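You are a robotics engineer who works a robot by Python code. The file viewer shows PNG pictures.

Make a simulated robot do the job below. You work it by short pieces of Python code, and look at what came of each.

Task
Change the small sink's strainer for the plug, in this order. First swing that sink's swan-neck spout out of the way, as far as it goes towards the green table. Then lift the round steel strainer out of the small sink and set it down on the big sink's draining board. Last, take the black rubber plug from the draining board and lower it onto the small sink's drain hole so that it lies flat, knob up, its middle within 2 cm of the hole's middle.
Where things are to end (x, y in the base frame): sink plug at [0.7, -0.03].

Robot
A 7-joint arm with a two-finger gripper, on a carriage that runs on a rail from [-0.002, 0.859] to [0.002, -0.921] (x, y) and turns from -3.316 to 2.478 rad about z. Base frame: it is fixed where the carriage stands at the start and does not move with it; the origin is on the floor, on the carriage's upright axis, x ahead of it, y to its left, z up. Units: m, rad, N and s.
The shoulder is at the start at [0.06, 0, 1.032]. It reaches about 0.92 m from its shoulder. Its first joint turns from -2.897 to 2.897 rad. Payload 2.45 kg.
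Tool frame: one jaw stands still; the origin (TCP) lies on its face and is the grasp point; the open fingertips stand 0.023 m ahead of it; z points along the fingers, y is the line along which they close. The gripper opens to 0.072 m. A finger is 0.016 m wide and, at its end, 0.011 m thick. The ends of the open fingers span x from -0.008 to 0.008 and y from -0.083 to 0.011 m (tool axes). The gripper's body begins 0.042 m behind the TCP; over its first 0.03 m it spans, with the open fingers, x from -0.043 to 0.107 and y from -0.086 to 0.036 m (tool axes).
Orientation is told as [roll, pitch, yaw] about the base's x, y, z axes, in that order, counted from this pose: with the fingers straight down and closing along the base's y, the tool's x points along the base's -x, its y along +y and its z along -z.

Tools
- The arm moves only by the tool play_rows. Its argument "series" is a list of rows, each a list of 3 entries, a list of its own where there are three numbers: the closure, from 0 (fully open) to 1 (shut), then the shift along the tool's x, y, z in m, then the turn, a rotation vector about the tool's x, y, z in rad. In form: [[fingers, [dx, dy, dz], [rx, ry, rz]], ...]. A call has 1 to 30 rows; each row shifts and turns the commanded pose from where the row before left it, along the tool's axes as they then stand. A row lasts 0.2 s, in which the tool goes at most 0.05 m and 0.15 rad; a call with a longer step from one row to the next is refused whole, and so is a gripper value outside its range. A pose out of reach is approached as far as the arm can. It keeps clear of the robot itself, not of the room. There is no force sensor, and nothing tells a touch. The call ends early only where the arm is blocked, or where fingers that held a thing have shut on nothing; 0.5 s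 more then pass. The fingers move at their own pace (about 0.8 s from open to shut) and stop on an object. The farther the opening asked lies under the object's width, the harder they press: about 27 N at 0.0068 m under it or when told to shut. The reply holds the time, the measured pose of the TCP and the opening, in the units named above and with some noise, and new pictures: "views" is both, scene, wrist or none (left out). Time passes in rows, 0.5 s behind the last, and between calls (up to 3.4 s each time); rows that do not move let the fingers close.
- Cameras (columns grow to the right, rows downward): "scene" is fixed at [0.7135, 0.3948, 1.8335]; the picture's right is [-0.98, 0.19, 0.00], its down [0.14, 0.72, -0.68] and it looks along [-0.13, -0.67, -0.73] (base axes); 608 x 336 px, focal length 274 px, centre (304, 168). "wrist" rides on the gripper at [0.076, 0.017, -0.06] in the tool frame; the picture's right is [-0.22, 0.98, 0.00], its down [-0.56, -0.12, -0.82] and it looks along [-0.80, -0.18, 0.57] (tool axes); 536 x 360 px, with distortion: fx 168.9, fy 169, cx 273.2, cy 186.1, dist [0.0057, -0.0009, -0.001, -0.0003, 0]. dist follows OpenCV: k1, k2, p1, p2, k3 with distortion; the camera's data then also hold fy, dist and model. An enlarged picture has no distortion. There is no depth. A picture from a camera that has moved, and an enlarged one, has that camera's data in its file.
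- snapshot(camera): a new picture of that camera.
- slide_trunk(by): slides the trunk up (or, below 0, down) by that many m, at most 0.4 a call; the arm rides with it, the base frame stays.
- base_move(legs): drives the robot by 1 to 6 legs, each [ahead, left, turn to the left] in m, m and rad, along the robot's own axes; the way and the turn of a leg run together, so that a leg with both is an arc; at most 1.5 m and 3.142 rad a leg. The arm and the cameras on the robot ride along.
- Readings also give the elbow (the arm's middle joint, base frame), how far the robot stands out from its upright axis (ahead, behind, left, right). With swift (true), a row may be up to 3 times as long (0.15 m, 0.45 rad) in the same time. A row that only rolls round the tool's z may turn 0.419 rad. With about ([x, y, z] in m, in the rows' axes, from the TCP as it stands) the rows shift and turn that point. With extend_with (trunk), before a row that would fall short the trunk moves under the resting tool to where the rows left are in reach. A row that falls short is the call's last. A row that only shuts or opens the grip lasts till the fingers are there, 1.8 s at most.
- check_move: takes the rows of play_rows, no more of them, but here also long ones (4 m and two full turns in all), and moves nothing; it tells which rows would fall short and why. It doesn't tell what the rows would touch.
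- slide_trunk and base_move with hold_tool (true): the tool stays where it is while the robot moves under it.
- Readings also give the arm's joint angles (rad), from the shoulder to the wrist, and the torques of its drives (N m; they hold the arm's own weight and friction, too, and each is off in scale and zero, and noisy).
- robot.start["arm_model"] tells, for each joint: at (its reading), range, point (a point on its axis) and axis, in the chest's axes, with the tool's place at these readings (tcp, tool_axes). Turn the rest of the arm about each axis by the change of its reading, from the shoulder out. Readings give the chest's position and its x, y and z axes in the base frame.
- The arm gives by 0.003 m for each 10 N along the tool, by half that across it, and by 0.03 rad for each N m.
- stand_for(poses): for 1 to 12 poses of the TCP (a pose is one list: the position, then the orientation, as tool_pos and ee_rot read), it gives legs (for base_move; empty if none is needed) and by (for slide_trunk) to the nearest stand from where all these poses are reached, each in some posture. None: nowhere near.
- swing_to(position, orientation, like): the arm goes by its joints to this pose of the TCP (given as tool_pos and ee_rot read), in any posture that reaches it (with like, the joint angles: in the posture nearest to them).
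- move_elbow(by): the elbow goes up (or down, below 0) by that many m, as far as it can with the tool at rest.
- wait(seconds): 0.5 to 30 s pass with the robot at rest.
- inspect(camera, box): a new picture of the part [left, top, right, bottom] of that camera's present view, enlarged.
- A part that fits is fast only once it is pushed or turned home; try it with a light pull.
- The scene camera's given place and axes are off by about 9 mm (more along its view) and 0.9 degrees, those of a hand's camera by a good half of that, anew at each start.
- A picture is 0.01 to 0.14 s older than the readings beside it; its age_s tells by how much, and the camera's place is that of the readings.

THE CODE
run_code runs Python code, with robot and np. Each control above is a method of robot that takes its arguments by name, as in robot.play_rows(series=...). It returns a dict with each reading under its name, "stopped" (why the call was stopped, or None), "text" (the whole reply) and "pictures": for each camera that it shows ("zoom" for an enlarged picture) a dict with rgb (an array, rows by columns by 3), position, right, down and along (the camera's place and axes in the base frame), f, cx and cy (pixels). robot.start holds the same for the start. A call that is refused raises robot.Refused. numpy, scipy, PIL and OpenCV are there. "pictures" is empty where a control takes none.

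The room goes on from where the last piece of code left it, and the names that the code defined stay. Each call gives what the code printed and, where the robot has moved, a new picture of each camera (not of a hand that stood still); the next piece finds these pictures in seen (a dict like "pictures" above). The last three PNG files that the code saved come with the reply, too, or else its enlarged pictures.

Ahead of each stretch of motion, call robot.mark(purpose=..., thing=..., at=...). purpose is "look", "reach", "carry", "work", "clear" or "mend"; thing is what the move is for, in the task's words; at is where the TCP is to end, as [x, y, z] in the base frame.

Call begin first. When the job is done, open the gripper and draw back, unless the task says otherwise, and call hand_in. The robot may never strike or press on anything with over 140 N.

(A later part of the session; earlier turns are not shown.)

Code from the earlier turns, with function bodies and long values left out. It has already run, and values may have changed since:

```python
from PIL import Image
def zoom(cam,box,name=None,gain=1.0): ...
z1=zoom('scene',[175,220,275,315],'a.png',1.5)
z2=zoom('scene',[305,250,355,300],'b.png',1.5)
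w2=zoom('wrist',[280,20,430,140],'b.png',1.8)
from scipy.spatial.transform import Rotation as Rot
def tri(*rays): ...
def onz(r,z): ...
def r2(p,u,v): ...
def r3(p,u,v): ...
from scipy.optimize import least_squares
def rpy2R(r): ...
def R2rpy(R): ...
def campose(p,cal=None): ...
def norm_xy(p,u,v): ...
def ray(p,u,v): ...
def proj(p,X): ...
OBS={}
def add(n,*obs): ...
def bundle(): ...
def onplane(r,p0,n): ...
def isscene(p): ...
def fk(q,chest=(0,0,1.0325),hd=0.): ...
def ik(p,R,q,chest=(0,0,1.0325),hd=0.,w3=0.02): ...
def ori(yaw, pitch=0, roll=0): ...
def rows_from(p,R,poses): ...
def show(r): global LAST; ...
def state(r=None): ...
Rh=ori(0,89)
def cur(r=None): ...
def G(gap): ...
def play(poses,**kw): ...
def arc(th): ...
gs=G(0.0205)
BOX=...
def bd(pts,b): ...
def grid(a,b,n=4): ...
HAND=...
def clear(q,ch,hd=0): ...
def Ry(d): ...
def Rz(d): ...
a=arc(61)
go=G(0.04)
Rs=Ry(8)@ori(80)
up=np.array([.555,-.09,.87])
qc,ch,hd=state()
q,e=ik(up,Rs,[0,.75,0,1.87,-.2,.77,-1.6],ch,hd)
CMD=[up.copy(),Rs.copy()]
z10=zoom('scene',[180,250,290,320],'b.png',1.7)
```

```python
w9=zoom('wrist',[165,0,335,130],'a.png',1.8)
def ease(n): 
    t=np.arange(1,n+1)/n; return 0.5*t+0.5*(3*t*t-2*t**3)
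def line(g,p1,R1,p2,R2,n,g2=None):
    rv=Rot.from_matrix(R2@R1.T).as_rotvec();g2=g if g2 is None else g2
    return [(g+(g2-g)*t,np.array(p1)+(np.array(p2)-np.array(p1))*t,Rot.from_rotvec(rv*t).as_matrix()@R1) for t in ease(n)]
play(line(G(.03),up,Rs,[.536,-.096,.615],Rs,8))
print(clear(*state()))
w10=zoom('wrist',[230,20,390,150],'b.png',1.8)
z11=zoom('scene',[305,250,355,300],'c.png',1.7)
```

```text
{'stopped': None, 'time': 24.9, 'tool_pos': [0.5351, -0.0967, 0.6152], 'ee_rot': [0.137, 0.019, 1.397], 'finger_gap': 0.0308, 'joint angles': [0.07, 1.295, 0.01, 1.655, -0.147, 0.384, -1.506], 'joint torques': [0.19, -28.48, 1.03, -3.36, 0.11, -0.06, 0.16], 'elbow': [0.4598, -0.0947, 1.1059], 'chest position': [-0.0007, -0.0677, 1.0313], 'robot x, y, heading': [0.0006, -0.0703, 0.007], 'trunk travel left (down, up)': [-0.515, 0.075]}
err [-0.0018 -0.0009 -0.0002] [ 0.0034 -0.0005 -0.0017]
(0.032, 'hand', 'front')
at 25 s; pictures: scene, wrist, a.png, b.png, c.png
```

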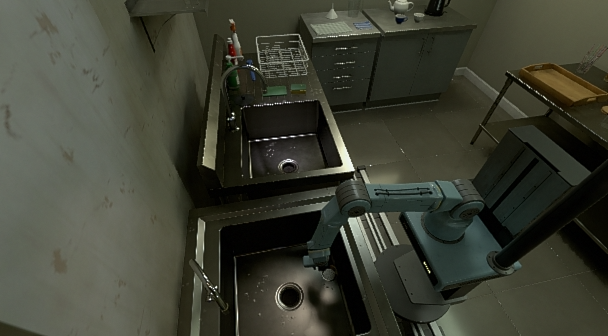

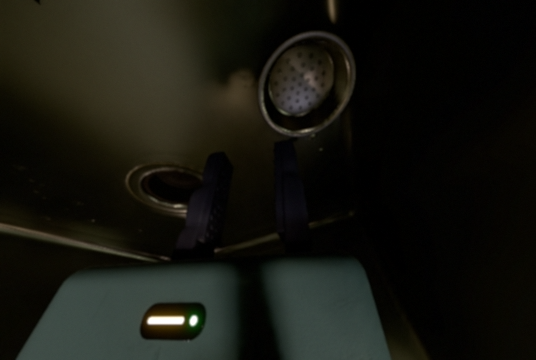

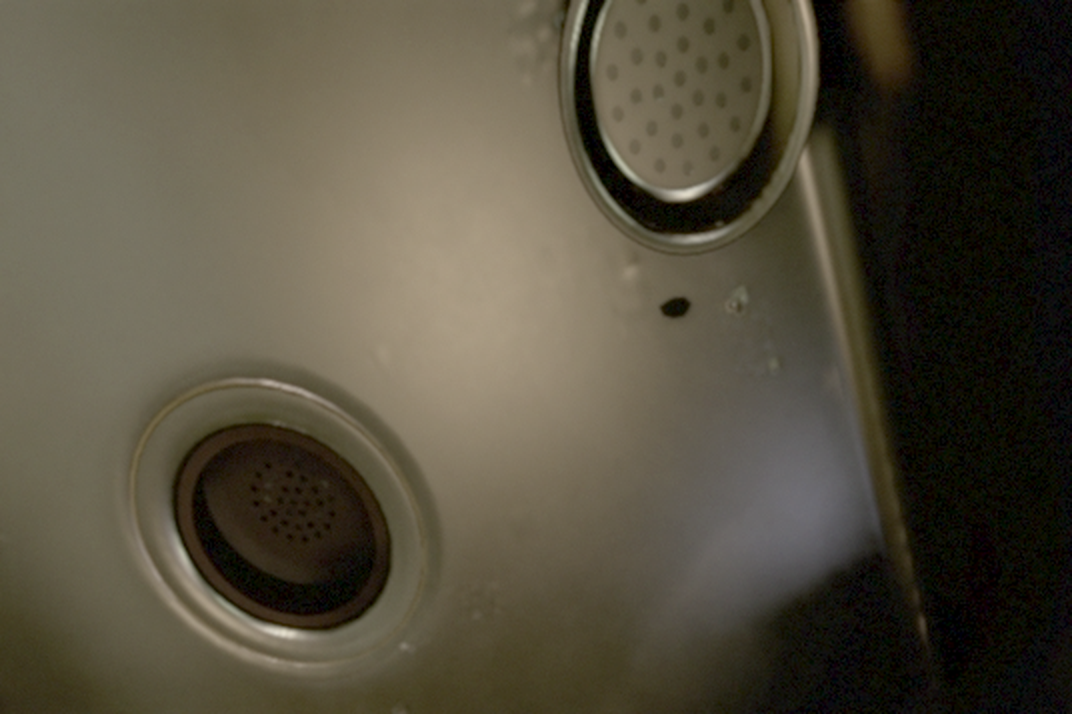

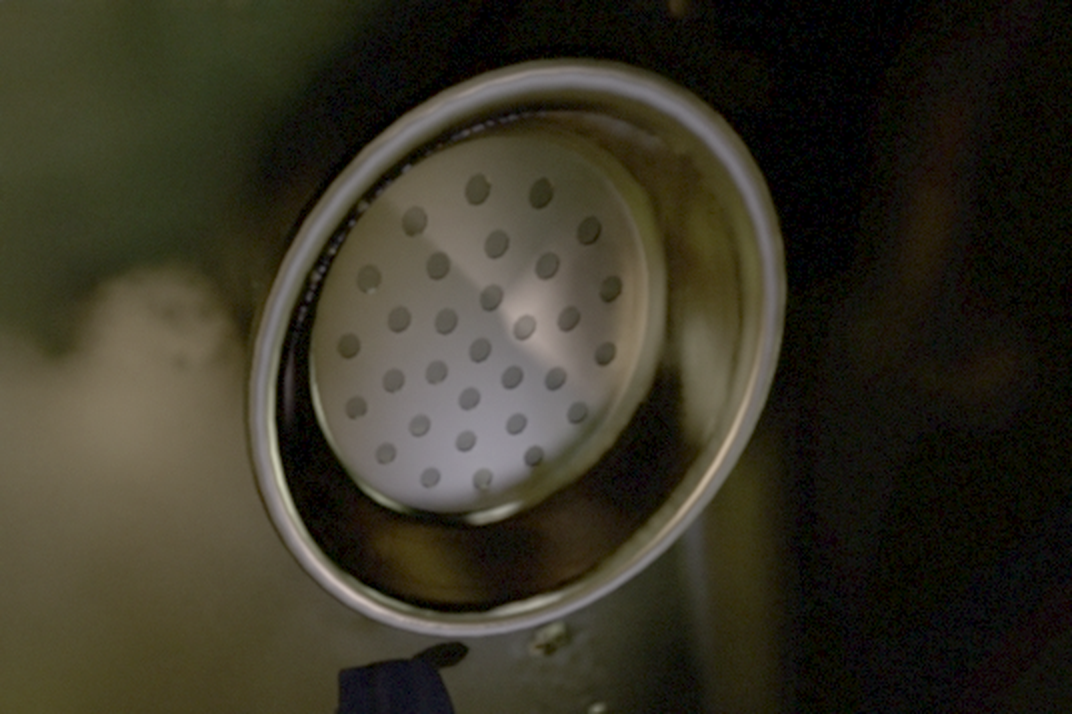

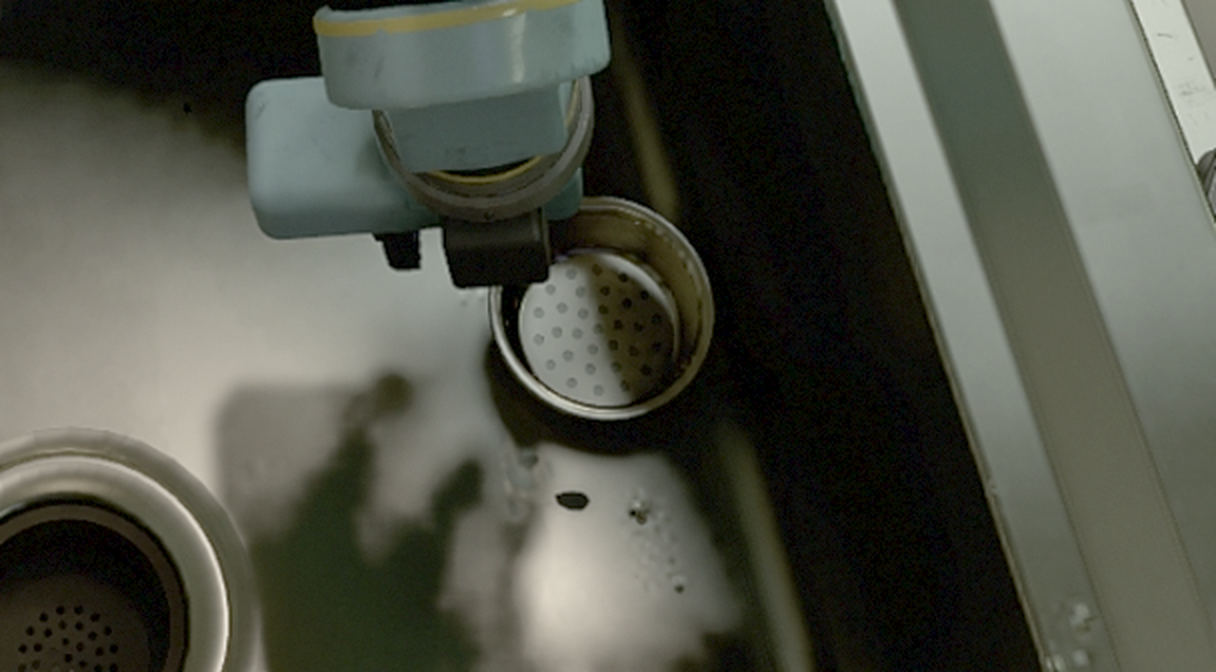

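```python
add('strc',(z2,599,329),(w9,680,79),(w10,480,350))
add('crumb',(z2,572,500),(w9,675,307),(w10,440,656))
add('drop',(z2,640,511),(w9,737,303),(w10,548,640))
add('sh1',(z2,539,339),(w9,612,72),(w10,349,346))
add('sh2',(z2,657,319),(w9,746,85),(w10,605,353))
P=bundle()
for k in ('strc','crumb','drop','sh1','sh2','drain','g1','g6','ring','padA'): print(k,P[k])
def fitcircle(views,x0):
    def f(x):
        r=[]
        for p,uvs in views:
            for uv in uvs:
                o,d=r2(p,*uv); X=o+d*(x[2]-o[2])/d[2]; r.append(np.linalg.norm(X[:2]-x[:2])-x[3])
        return np.array(r)*1000
    r=least_squares(f,x0); return r.x.round(4),r.fun.round(1)
print(fitcircle([(z2,[(489,305),(714,310),(600,195),(605,420)]),(w9,[(559,70),(685,254),(820,70),(600,205),(780,203)]),(w10,[(249,400),(570,59),(786,280),(460,637),(320,200),(700,515),(310,572),(720,125)])],[.5,-.09,.54,.04]))
print('inner',fitcircle([(z2,[(501,305),(702,310),(600,209),(605,407)]),(w9,[(575,70),(685,233),(802,70)]),(w10,[(276,400),(570,97),(760,280),(460,611)])],[.5,-.09,.54,.04]))
print('drain outer',fitcircle([(z10,[(994,450),(1140,305),(1140,592)]),(z1,[(963,540),(1166,540),(1065,438),(1065,648)]),(w9,[(128,490),(240,375),(428,560),(320,665)])],[.7,-.03,.51,.05]))
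print('drain inner',fitcircle([(z1,[(1000,540),(1131,540),(1065,472),(1065,612)]),(w9,[(175,500),(255,423),(391,545),(305,629)]),(w2,[(439,425),(556,385),(520,348),(475,463)])],[.7,-.03,.51,.04]))
```

```text
cal [-0.0002  0.0009  0.0135 -0.0102 -0.0029 -0.0011] [-0.0027 -0.0003  0.0063  0.0042  0.0139  0.0036] rms 0.73
strc [ 0.4987 -0.0899  0.5155]
crumb [ 0.5223 -0.035   0.5143]
drop [ 0.5002 -0.0269  0.5138]
sh1 [ 0.518  -0.0951  0.5038]
sh2 [ 0.4814 -0.085   0.5248]
drain [ 0.6998 -0.0281  0.5085]
g1 [ 0.42   -1.0564  0.8722]
g6 [ 0.644  -1.064   0.8719]
ring [ 0.8071 -0.0552  1.0286]
padA [ 0.684  -1.0983  0.88  ]
(array([ 0.499 , -0.0898,  0.5369,  0.0392]), array([ 0.6, -0.1,  0.5,  0.5,  1.4, -0.5, -0.3, -0.1,  0.3, -0.6, -0.3,  0.3, -0.4, -0.4,  0.5, -0.9, -0.5]))
inner (array([ 0.4989, -0.0904,  0.5354,  0.035 ]), array([ 0.5,  0.1, -0.4,  0.4,  0.6, -0.8, -1.2, -0.6, -0.3,  1.6,  0.2]))
drain outer (array([ 0.7015, -0.0299,  0.5095,  0.0622]), array([ 1.9,  3.1,  2. ,  2.1,  4.1,  2.3,  1.5, -4.4, -4.9, -4.4, -3.3]))
drain inner (array([ 0.6998, -0.029 ,  0.5104,  0.0416]), array([ 0.7,  0.4,  1.4,  0.9,  1.4,  0.5, -1. , -0.8, -2.3,  0.7, -0.3, -1.5]))
at 25 s; pictures: none, as the robot has not moved
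```

```python
del OBS['sh1'],OBS['sh2']
P=bundle()
for k in ('strc','crumb','drop','drain','g1','g6','ring','padA'): print(k,P[k])
print(fitcircle([(z2,[(489,305),(714,310),(600,195),(605,420)]),(w9,[(559,70),(685,254),(820,70),(600,205),(780,203)]),(w10,[(249,400),(570,59),(786,280),(460,637),(320,200),(700,515),(310,572),(720,125)])],[.5,-.09,.54,.04]))
print('inner',fitcircle([(z2,[(501,305),(702,310),(600,209),(605,407)]),(w9,[(575,70),(685,233),(802,70)]),(w10,[(276,400),(570,97),(760,280),(460,611)])],[.5,-.09,.54,.04]))
for uv in [(311,370),(662,290),(470,525),(530,125)]:
    X=onz(r2(w10,*uv),P['strc'][2]);print(np.linalg.norm((X-P['strc'])[:2]))
print(cur())
```

```text
cal [ 0.0002  0.0014  0.0134 -0.0094 -0.0034 -0.0017] [-0.0027 -0.0003  0.0062  0.0045  0.0135  0.0029] rms 0.53
strc [ 0.4988 -0.0902  0.5161]
crumb [ 0.5223 -0.0354  0.5148]
drop [ 0.5002 -0.0273  0.5142]
drain [ 0.6996 -0.0285  0.5082]
g1 [ 0.4203 -1.0585  0.8719]
g6 [ 0.6446 -1.0658  0.8716]
ring [ 0.807  -0.0553  1.0285]
padA [ 0.6846 -1.1     0.8797]
(array([ 0.4991, -0.0901,  0.5375,  0.0391]), array([ 0.5,  0.1,  0.6,  0.5,  1.5, -0.4, -0.4,  0.1,  0.3, -0.7, -0.4,  0.3, -0.4, -0.5,  0.4, -1. , -0.6]))
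inner (array([ 0.499 , -0.0908,  0.536 ,  0.0349]), array([ 0.4,  0.3, -0.3,  0.4,  0.7, -0.7, -1.3, -0.6, -0.4,  1.5,  0.1]))
0.027135954009394947
0.029401530572403897
0.02991521352088264
0.028354364743368873
(array([ 0.53423064, -0.09686194,  0.61476054]), array([[-0.17361074, -0.97499606, -0.13871554],
       [-0.98459563,  0.17481017,  0.00358396],
       [ 0.02075454,  0.13720093, -0.99032578]]))
at 25 s; pictures: none, as the robot has not moved
```

```python
gp=np.array([.5326,-.0952,.5446])
play(line(G(.02),CMD[0],Rs,gp,Rs,5)+[(1.0,gp,Rs)])
print(clear(*state()))
GR=cur()
w11=zoom('wrist',[230,80,430,240],'b.png',2.0)
z12=zoom('scene',[305,250,355,300],'c.png',1.7)
```

```text
{'stopped': None, 'time': 26.6, 'tool_pos': [0.532, -0.0945, 0.544], 'ee_rot': [0.14, 0.026, 1.397], 'finger_gap': 0.0, 'joint angles': [0.065, 1.463, 0.01, 1.513, -0.152, 0.354, -1.484], 'joint torques': [0.63, -28.01, 1.06, -3.63, 0.0, 0.04, 0.09], 'elbow': [0.4677, -0.0926, 1.0376], 'chest position': [-0.0006, -0.0677, 1.0311], 'robot x, y, heading': [0.0007, -0.0703, 0.007], 'trunk travel left (down, up)': [-0.515, 0.075]}
err [-0.0005  0.0005 -0.0008] [-0.0011  0.0017 -0.0007]
(0.03, 'fore', 'front')
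at 27 s; pictures: scene, wrist, b.png, c.png
```

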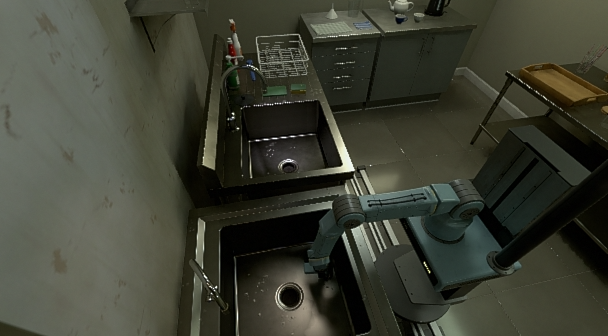

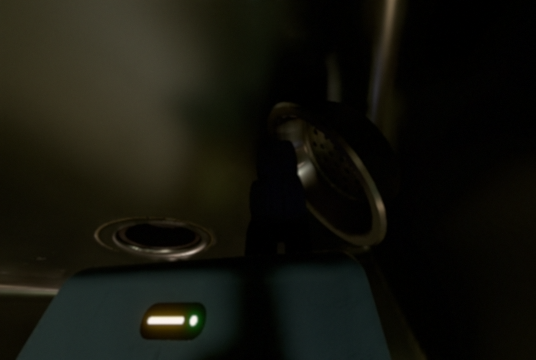

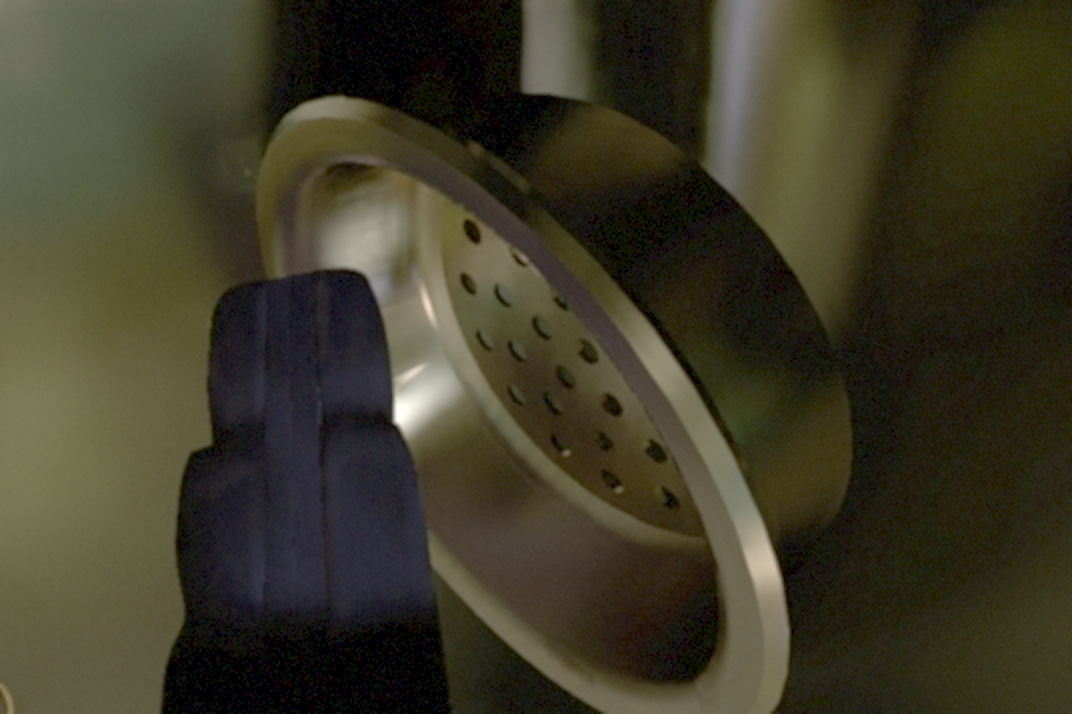

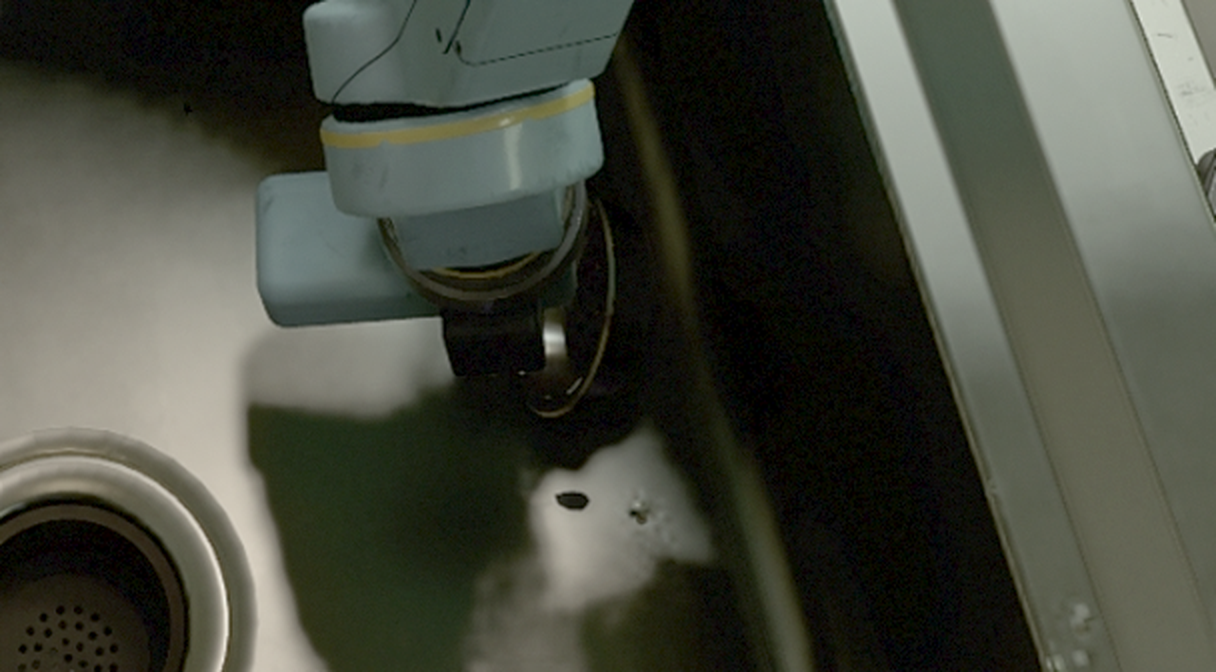

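```python
def circ(c,n,r,N=360):
    n=np.array(n)/np.linalg.norm(n);a=np.cross(n,[0.01,1,0.02]);a/=np.linalg.norm(a);b=np.cross(n,a);t=np.linspace(0,2*np.pi,N)[:,None]
    return np.array(c)+r*(np.cos(t)*a+np.sin(t)*b)
def pdist(p,pts3,uvs):
    U=proj(p,pts3)*2;A=U[:-1];B=U[1:]-A;out=[]
    for uv in uvs:
        t=np.clip(((uv-A)*B).sum(1)/(B*B).sum(1),0,1);D=A+B*t[:,None]-uv;d=np.linalg.norm(D,axis=1);i=d.argmin();out.append(d[i]*np.sign(B[i,0]*D[i,1]-B[i,1]*D[i,0]))
    return out
def nvec(a,b): return Rot.from_rotvec([a,b,0]).apply([0,0,1])
def fit3(views,x0,r):
    f=lambda x: np.concatenate([pdist(p,circ(x[:3],nvec(*x[3:5]),r),np.array(u,float)) for p,u in views])
    s_=least_squares(f,x0,x_scale=[.01,.01,.01,.2,.2]); return s_.x[:3].round(4),nvec(*s_.x[3:5]).round(3),s_.fun.round(1)
c,n,res=fit3([(w11,[(257,200),(275,130),(330,97),(430,135),(530,215),(640,320),(735,470),(790,640),(775,710),(590,710),(435,570)]),(z12,[(615,260),(598,360),(552,416),(600,205)])],[.51,-.09,.55,0,1.0],.0391)
print(c,n,res); C=circ(c,n,.0391);print('lowest',C[C[:,2].argmin()])
pc,Rc=cur();print('tip',pc+Rc@[0,0,.023])
o,d=r2(w11,566,377); X,_=tri((o,d),(c,n/np.linalg.norm(n)));print('bottom centre',X,_,(c-X)@n)
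from PIL import ImageDraw
def overlay(p,curves,name,gain=1.8):
    im=Image.fromarray(((p['rgb']/255)**(1/gain)*255).astype(np.uint8));im=im.resize((im.size[0]*2,im.size[1]*2),Image.LANCZOS);dr=ImageDraw.Draw(im)
    for cv,col in curves: dr.line([tuple(u) for u in proj(p,cv)*2],fill=col,width=1)
    im.save(name)
tipq=np.array([[.008,0,-.02],[.008,0,.023],[.008,.011,.023],[-.008,.011,.023],[-.008,0,.023],[.008,0,.023]])
h=(c-X)@n
overlay(w11,[(C,'red'),(circ(c,n,.034),'yellow'),(circ(c-n*h,n,.027),'cyan'),(circ(c-n*h,n,.031),'blue'),(pc+tipq@Rc.T,'lime')],'a.png')
overlay(w10,[(circ([.4991,-.0901,.5375],[0,0,1],.0391),'red'),(circ([.4991,-.0901,.5375],[0,0,1],.034),'yellow'),(pc+[.0007,0,.016]+tipq@Rc.T,'lime'),(pc+tipq@Rc.T,'cyan')],'b.png')
```

```text
[ 0.5167 -0.0928  0.5521] [ 0.897 -0.138  0.42 ] [ 1.4 -0.  -7.4  0.9  7.1 -1.9 -0.9 -2.3  1.7 -4.1 -1.5 -6.5 -4.3 -5.  -2.1]
lowest [ 0.53292904 -0.09530719  0.51661561]
tip [ 0.52883656 -0.09476374  0.52100738]
bottom centre [ 0.5017 -0.0903  0.5454] [0.0003, 0.0003] 0.016614000000000028
at 27 s; pictures: a.png, b.png
```

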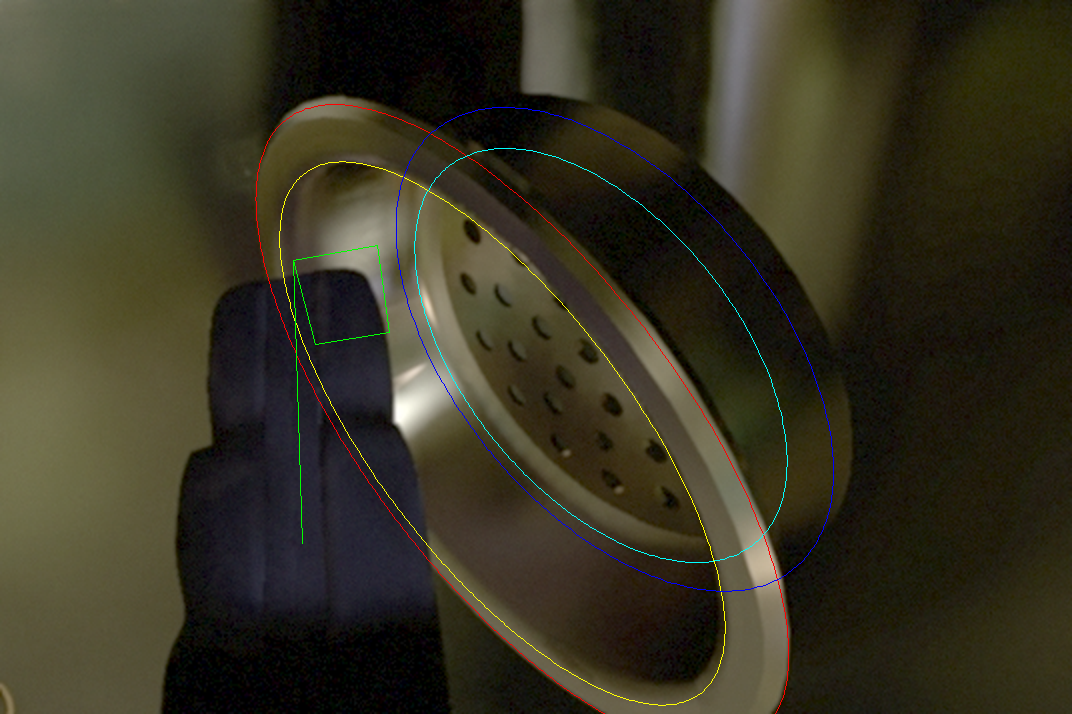

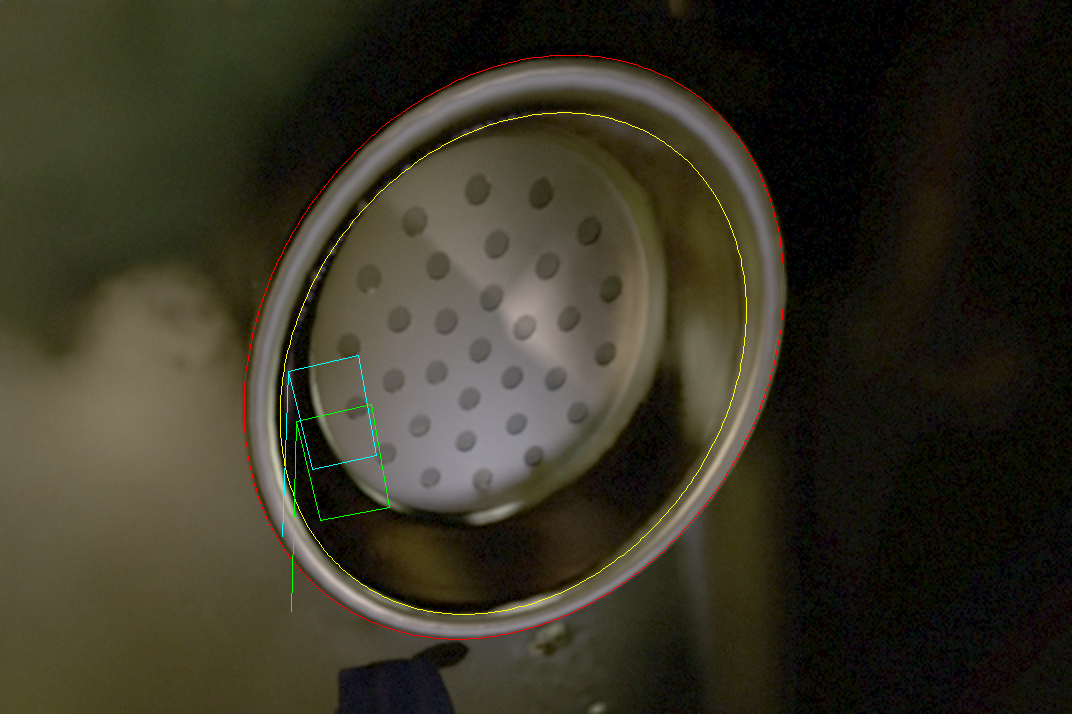

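```python
robot.mark(purpose='mend',thing='round steel strainer',at=(gp+[0,0,.032]).tolist())
play([(1.0,gp+[0,0,d],Rs) for d in (.003,.007,.011,.015,.019)]+[(G(.032),gp+[0,0,d],Rs) for d in (.025,.032)])
w12=zoom('wrist',[230,50,430,210],'b.png',2.0)
z13=zoom('scene',[305,250,355,300],'c.png',2.0)
```

```text
{'stopped': 'stopped in row 3: the held thing left the tool; the commanded pose is now the measured one', 'time': 27.3, 'tool_pos': [0.5329, -0.0954, 0.5509], 'ee_rot': [0.14, 0.026, 1.397], 'finger_gap': 0.0, 'joint angles': [0.066, 1.447, 0.01, 1.527, -0.155, 0.358, -1.484], 'joint torques': [0.95, -28.58, 1.23, -3.22, -0.03, 0.0, 0.11], 'elbow': [0.468, -0.093, 1.0434], 'chest position': [-0.0005, -0.0677, 1.0312], 'robot x, y, heading': [0.0007, -0.0703, 0.007], 'trunk travel left (down, up)': [-0.515, 0.075]}
time: 27.3
tool_pos: [0.5329, -0.0954, 0.5509]
ee_rot: [0.14, 0.026, 1.397]
finger_gap: 0.0
joint angles: [0.066, 1.447, 0.01, 1.527, -0.155, 0.358, -1.484]
joint torques: [0.95, -28.58, 1.23, -3.22, -0.03, 0.0, 0.11]
elbow: [0.468, -0.093, 1.0434]
joints allow a turn about the tool's z of: [5.76, -2.269]
trunk travel left (down, up): [-0.515, 0.075]
robot x, y, heading: [0.0007, -0.0703, 0.007]
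stands out: [0.623, 0.228, 1.137, 1.063]
chest position: [-0.0005, -0.0677, 1.0312]
chest axes: [[1.0, 0.003, -0.0001], [-0.003, 1.0, 0.0], [0.0001, 0.0, 1.0]]
stopped in row 3: the held thing left the tool; the commanded pose is now the measured one
err [ 0.0001 -0.0003 -0.026 ] [-0.0014  0.0024 -0.0007]
at 27 s; pictures: scene, wrist, b.png, c.png
```

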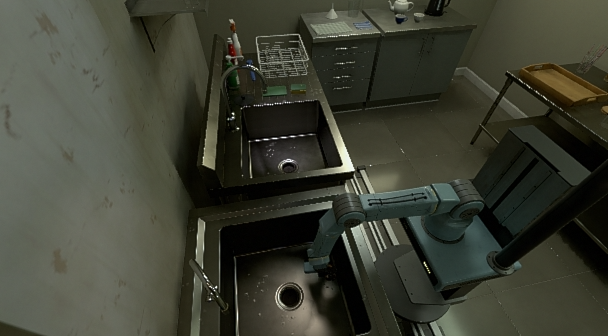

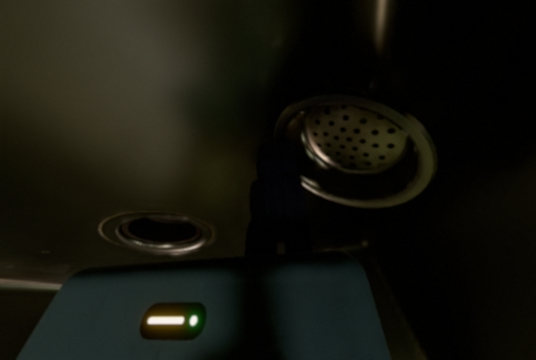

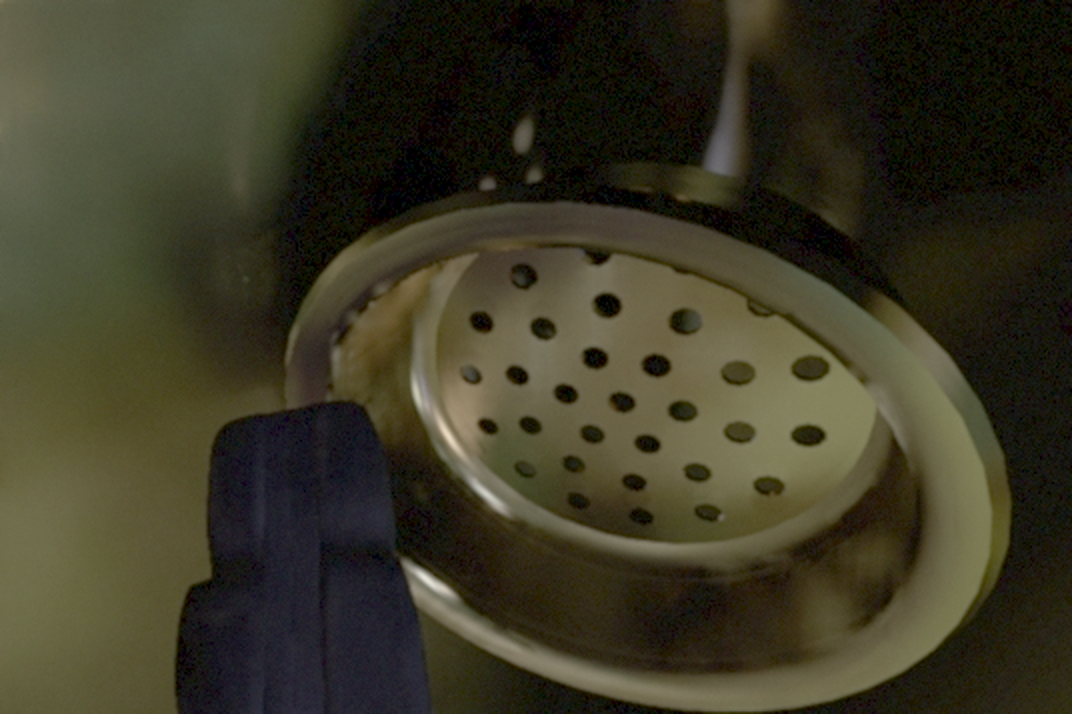

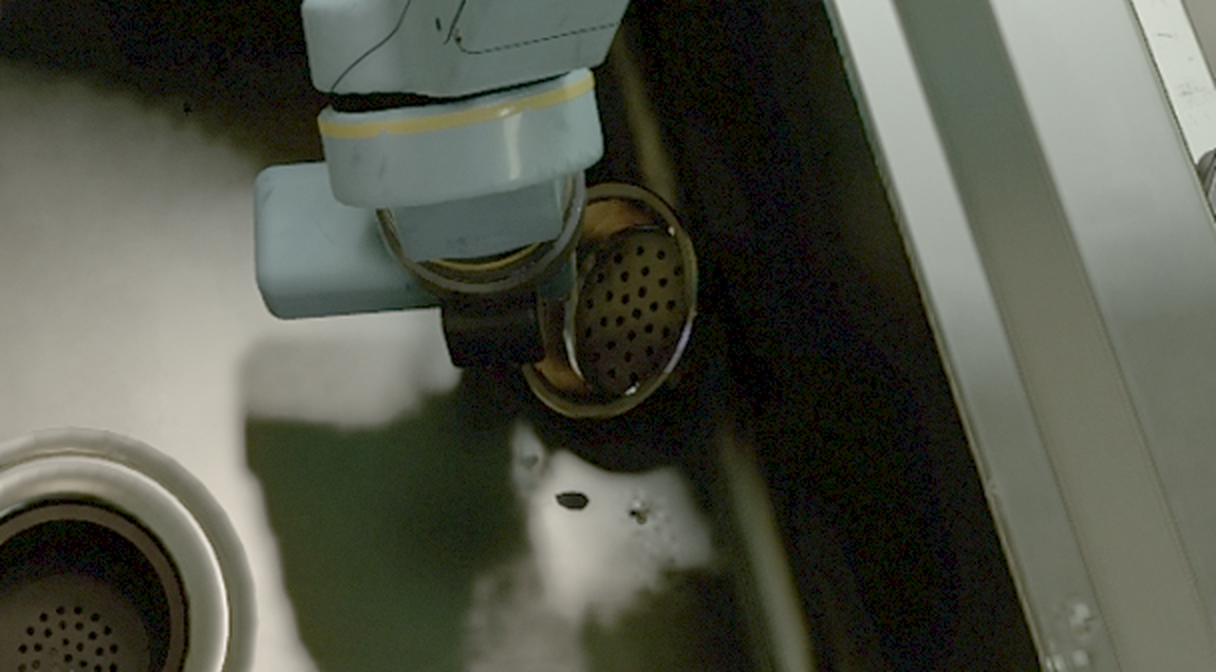

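```python
def play(poses,**kw):
    rows=rows_from(CMD[0],CMD[1],poses)
    r=robot.play_rows(series=rows,**kw); show(r)
    CMD[0]=np.array(poses[-1][1],float);CMD[1]=poses[-1][2]
    a,R=cur(); print('err',(a-CMD[0]).round(4),Rot.from_matrix(R@CMD[1].T).as_rotvec().round(4))
    if r['stopped']: CMD[0],CMD[1]=a,R
    return r
CMD=list(cur())
play([(G(.032),gp+[0,0,d],Rs) for d in (.010,.014,.018,.023,.029)])
w12=zoom('wrist',[230,50,430,210],'b.png',2.0)
z13=zoom('scene',[305,250,355,300],'c.png',2.0)
```

```text
{'stopped': None, 'time': 28.9, 'tool_pos': [0.5328, -0.095, 0.575], 'ee_rot': [0.14, 0.026, 1.397], 'finger_gap': 0.0319, 'joint angles': [0.066, 1.391, 0.012, 1.58, -0.159, 0.361, -1.48], 'joint torques': [0.68, -28.24, 1.2, -3.63, -0.06, 0.11, 0.06], 'elbow': [0.4681, -0.0928, 1.0658], 'chest position': [-0.0005, -0.0677, 1.0312], 'robot x, y, heading': [0.0007, -0.0703, 0.007], 'trunk travel left (down, up)': [-0.515, 0.075]}
err [-0.0001  0.0003  0.0006] [-0.0011  0.0021 -0.001 ]
at 29 s; pictures: scene, wrist, b.png, c.png
```

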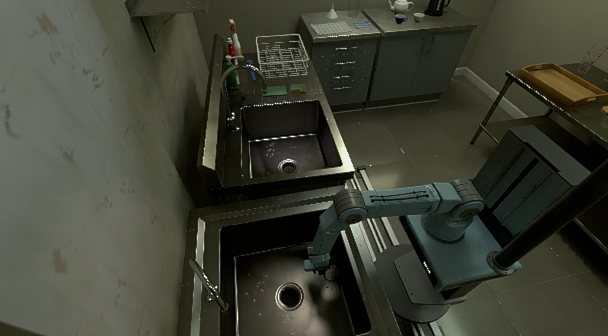

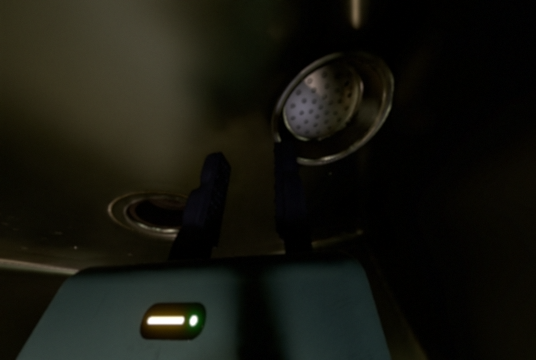

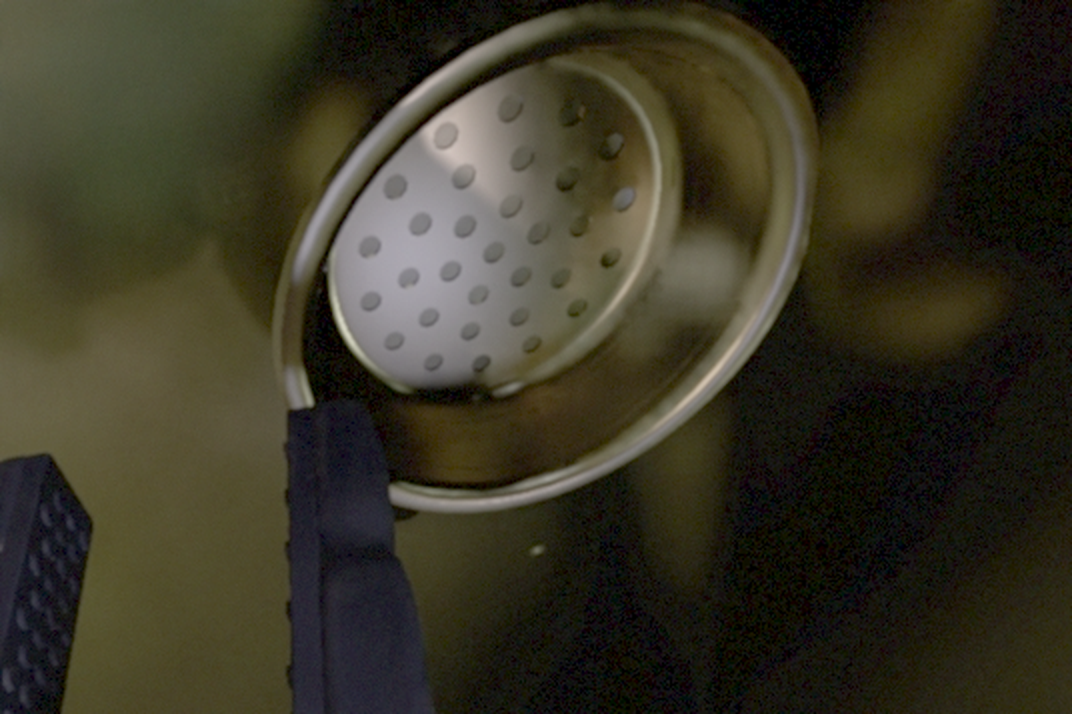

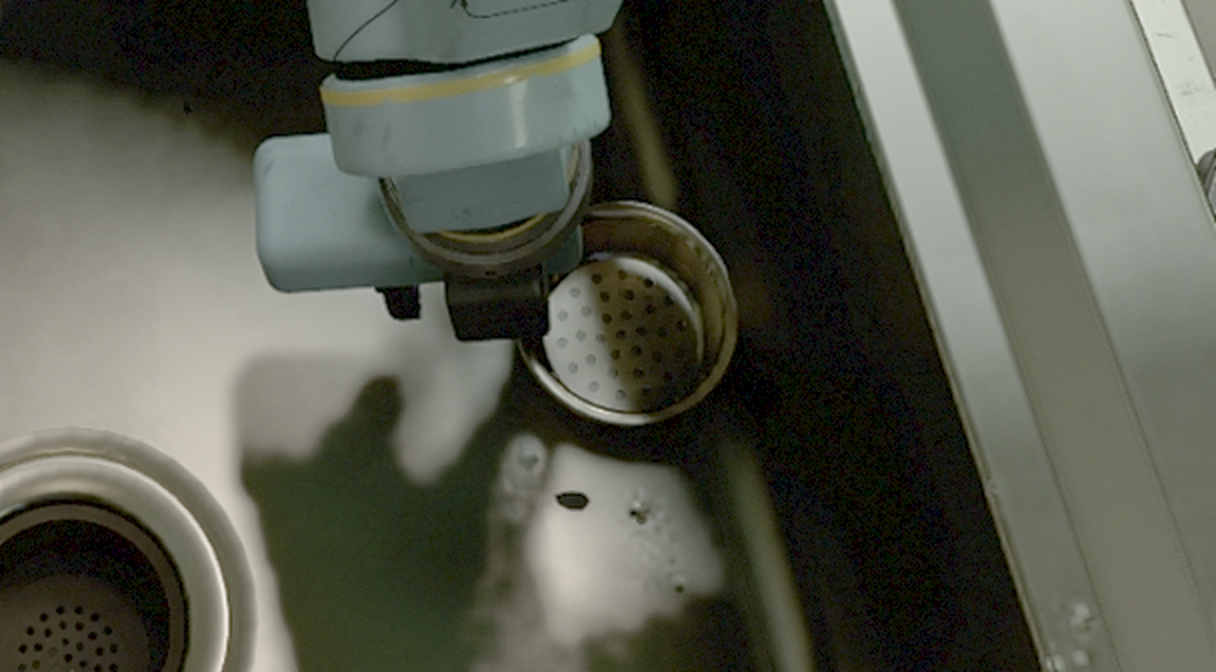

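```python
v=[(w12,[(273,340),(310,210),(430,80),(620,3),(760,35),(818,170),(790,290),(700,410),(470,513)]),(z13,[(737,310),(630,201),(630,427),(540,384)])]
print(fitcircle(v,[.49,-.087,.537,.039]));c,n,res=fit3(v,[.49,-.087,.537,0,0],.0391);print(c,n,res)
print(tri(r2(w12,494,252),r2(z13,623,333)))
print([round(np.linalg.norm((onz(r2(w12,*uv),c[2])-c)[:2]),4) for uv in [(305,340),(340,220),(440,108),(470,488),(772,180)]])
qc,ch,hd=state()
for yw,tl in ((80,8),(85,11),(88,12)):
    Rs2=Ry(tl)@ori(yw);u=np.array([np.sin(np.radians(yw)),-np.cos(np.radians(yw)),0])
    tip=np.r_[c[:2],.5225]+u*.021;pp=tip-Rs2@[0,0,.023]
    q,e=ik(pp,Rs2,qc,ch,hd);print(yw,tl,pp.round(4),clear(q,ch,hd),'moving tip',(pp+Rs2@[0,-.028-.011,.023]).round(4))
```

```text
(array([ 0.492 , -0.0869,  0.536 ,  0.0394]), array([ 0.3,  0.2, -0.5, -0.6, -0.2, -0.4,  0. ,  0.2, -0.6,  0.5,  0.9,  0.2,  0.1]))
[ 0.4925 -0.0872  0.5365] [0.015 0.015 1.   ] [-0.6 -1.9  1.6  0.7 -2.3  2.7 -0.  -1.7  0.2 -3.2 -1.4 -1.6  0.1]
(array([ 0.491 , -0.0875,  0.5149]), [0.0005, 0.0005])
[np.float64(0.0345), np.float64(0.0352), np.float64(0.0354), np.float64(0.0319), np.float64(0.0336)]
80 8 [ 0.5164 -0.0908  0.5453] (0.015, 'hand', 'front') moving tip [ 0.5512 -0.0976  0.5172]
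85 11 [ 0.5178 -0.089   0.5451] (0.027, 'fore', 'front') moving tip [ 0.5516 -0.0924  0.5151]
88 12 [ 0.5183 -0.0879  0.545 ] (0.029, 'fore', 'front') moving tip [ 0.5516 -0.0893  0.5144]
at 29 s; pictures: none, as the robot has not moved
```

```python
cs=np.array([.4921,-.087,.5363])
Rs2=Ry(10)@ori(85);u=np.array([np.sin(np.radians(85)),-np.cos(np.radians(85)),0])
pp=np.r_[cs[:2],.5232]+u*.021-Rs2@[0,0,.023]
gp2=pp+u*.0065
robot.mark(purpose='mend',thing='round steel strainer',at=gp2.tolist())
g=G(.026)
play([(g,pp+[.006,-.002,.027],Ry(9)@ori(83)),(g,pp+[0,0,.022],Rs2),(g,pp+[0,0,.013],Rs2),(g,pp+[0,0,.005],Rs2),(g,pp+[.001,0,0],Rs2),(G(.018),gp2,Rs2),(G(.018),gp2,Rs2),(1.0,gp2,Rs2)])
print(clear(*state()))
w13=zoom('wrist',[230,70,430,230],'b.png',2.0)
z14=zoom('scene',[305,250,355,300],'c.png',2.0)
```

```text
{'stopped': None, 'time': 31.3, 'tool_pos': [0.524, -0.0896, 0.5465], 'ee_rot': [0.174, 0.017, 1.486], 'finger_gap': 0.0074, 'joint angles': [0.065, 1.459, 0.024, 1.524, -0.208, 0.389, -1.529], 'joint torques': [0.4, -27.1, 1.37, -3.38, 0.01, 0.1, 0.08], 'elbow': [0.4678, -0.0912, 1.0403], 'chest position': [-0.0006, -0.0677, 1.0312], 'robot x, y, heading': [0.0007, -0.0703, 0.007], 'trunk travel left (down, up)': [-0.515, 0.075]}
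err [ 0.0004 -0.0005  0.0003] [-0.0024  0.0009 -0.0009]
(0.03, 'fore', 'front')
at 31 s; pictures: scene, wrist, b.png, c.png
```

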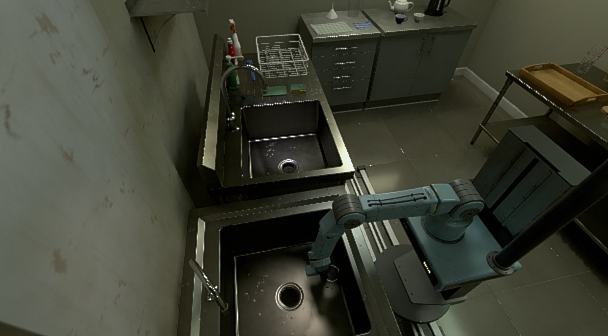

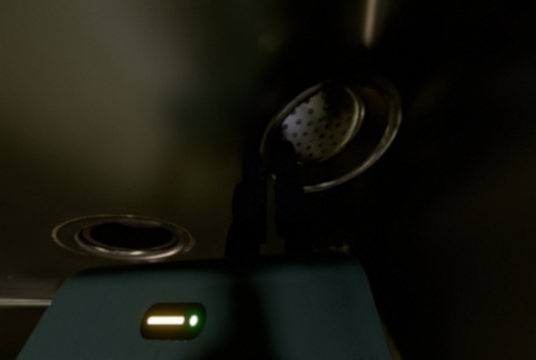

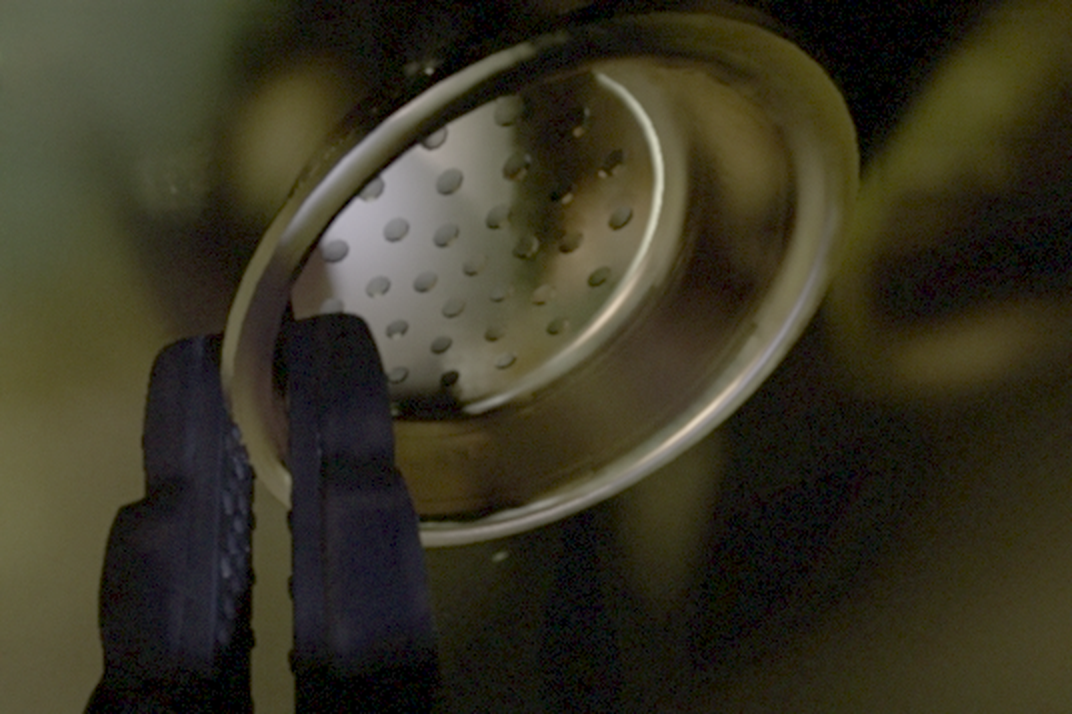

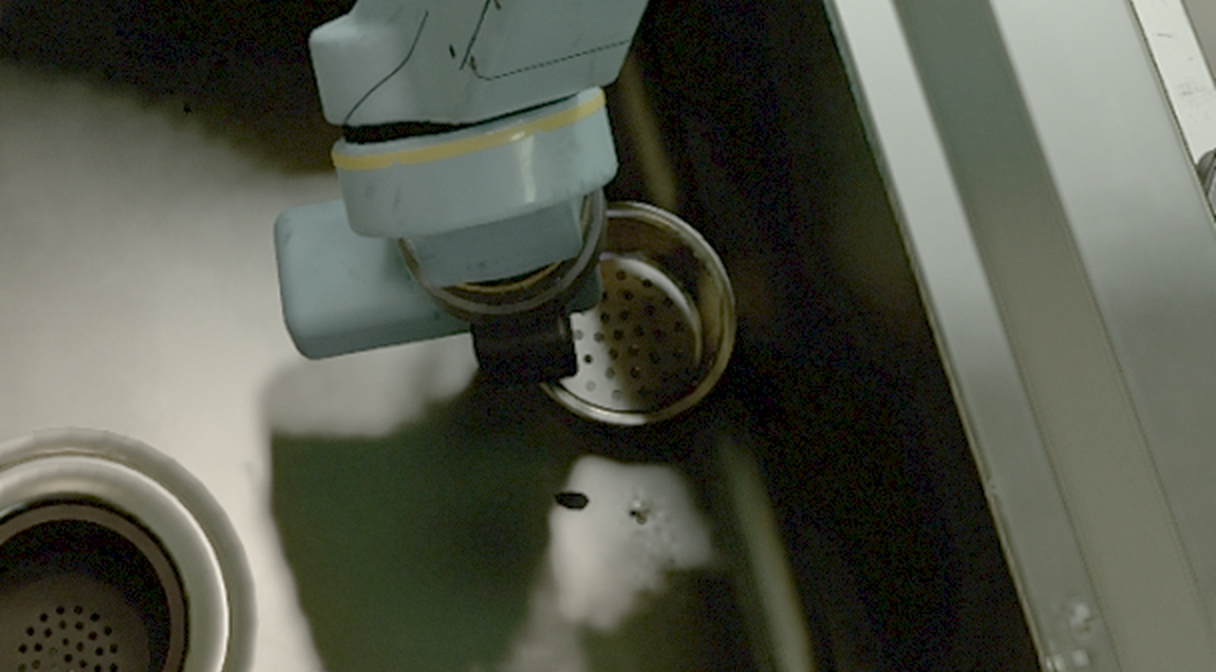

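```python
from scipy.interpolate import PchipInterpolator as PC
GR=cur()
def spline(keys,n=None):
    k=np.array(keys,float); f=PC(k[:,0],k[:,1:]); return f(np.arange(1,int(k[-1,0])+1))
K=spline([[0,*gp2,0],[1,*(gp2+[.003,0,.008]),0],[3,.55,-.09,.62,0],[7,.56,-.09,.79,-12],[10,.555,-.10,.875,-36],[20,.49,-.18,1.01,-119],[29,.415,-.265,1.058,-191],[30,.41,-.27,1.06,-195]])
poses=[(1.0,k[:3],Rz(k[3])@Rs2) for k in K]
def sim(poses,st=None,verbose=False):
    q,ch,hd=st or state();worst=(9,);emax=0
    for g,p,R in poses:
        q,e=ik(np.array(p),R,q,ch,hd,0.002);c=clear(q,ch,hd);worst=min(worst,c);emax=max(emax,e)
        if verbose: print(np.round(p,3),q.round(2),c)
    rows=rows_from(CMD[0],CMD[1],poses)
    print('worst',worst,'ik',round(emax,4),'q',q.round(2),'max step',max(np.linalg.norm(r[1]) for r in rows).round(4),max(np.linalg.norm(r[2]) for r in rows).round(4))
    return worst[0],rows
wv,rows=sim(poses);t=robot.check_move(series=rows)['text'];print(t)
assert wv>0.02 and t.startswith('every')
robot.mark(purpose='carry',thing='round steel strainer',at=[0.39,-1.205,0.906])
play(poses)
w14=zoom('wrist',[230,70,430,230],'b.png',1.5)
if not LAST['stopped'] and LAST['finger_gap']>0.004:
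    show(robot.base_move(legs=[[0,-0.85,0]]))
```

```text
worst (0.034, 'fore', 'front') ik 0.0 q [-0.09  0.22 -0.73  2.13  0.1   0.83  0.86] max step 0.0457 0.1573
every row is in reach
Traceback (most recent call last):
  File "code27", line 19, in <module>
    play(poses)
    ~~~~^^^^^^^
  File "code24", line 4, in play
    r=robot.play_rows(series=rows,**kw); show(r)
Refused: row 9 steps farther than a row can; nothing moved
at 31 s; pictures: scene, wrist
```

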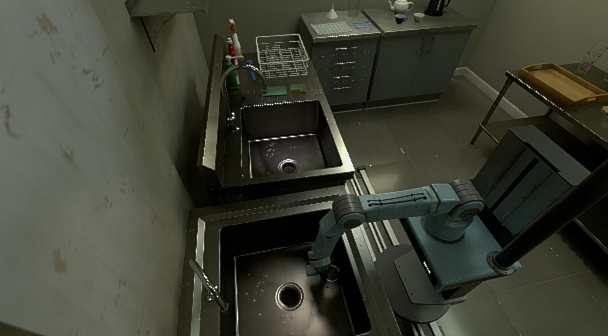

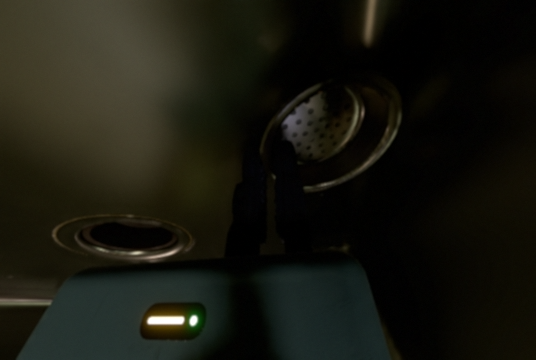

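```python
dy=np.array([0,0,0,1,2,4,6]+[8.1]*22+[3.8]);K[:,3]=-np.cumsum(dy);print(K[-1])
poses=[(1.0,k[:3],Rz(k[3])@Rs2) for k in K]
wv,rows=sim(poses);t=robot.check_move(series=rows)['text'];print(t)
assert wv>0.02 and t.startswith('every')
play(poses)
w14=zoom('wrist',[230,70,430,230],'b.png',1.5)
qc,ch,hd=state()
cl=min(clear(qc,ch+[0,-d,0],hd) for d in np.linspace(0,.85,30));print(cl)
if not LAST['stopped'] and LAST['finger_gap']>0.004 and cl[0]>.05:
    show(robot.base_move(legs=[[0,-0.85,0]]))
```

```text
[   0.41   -0.27    1.06 -195.  ]
worst (0.034, 'fore', 'front') ik 0.0 q [-0.09  0.22 -0.73  2.13  0.1   0.83  0.86] max step 0.0457 0.1414
every row is in reach
{'stopped': None, 'time': 37.6, 'tool_pos': [0.4094, -0.2702, 1.0604], 'ee_rot': [0.17, 0.013, -1.92], 'finger_gap': 0.0074, 'joint angles': [-0.237, 0.255, -0.916, 2.129, 0.178, 0.852, 0.77], 'joint torques': [1.0, -11.87, -0.64, -7.83, 0.08, 0.06, 0.08], 'elbow': [0.1905, -0.068, 1.4179], 'chest position': [-0.0005, -0.0678, 1.0311], 'robot x, y, heading': [0.0007, -0.0703, 0.007], 'trunk travel left (down, up)': [-0.515, 0.075]}
err [-0.001  -0.0002 -0.0003] [-0.0005  0.0038 -0.0014]
(0.149, 'hand', 'rack')
{'stopped': None, 'time': 42.3, 'tool_pos': [0.4107, -1.1104, 1.0604], 'ee_rot': [0.169, 0.013, -1.914], 'finger_gap': 0.0074, 'joint angles': [-0.237, 0.255, -0.915, 2.128, 0.178, 0.853, 0.768], 'joint torques': [0.48, -12.66, -0.91, -7.42, 0.11, -0.12, 0.1], 'elbow': [0.1918, -0.9093, 1.4188], 'chest position': [0.002, -0.9107, 1.0322], 'robot x, y, heading': [0.0027, -0.912, 0.003], 'trunk travel left (down, up)': [-0.515, 0.075]}
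at 42 s; pictures: scene, wrist, b.png
```

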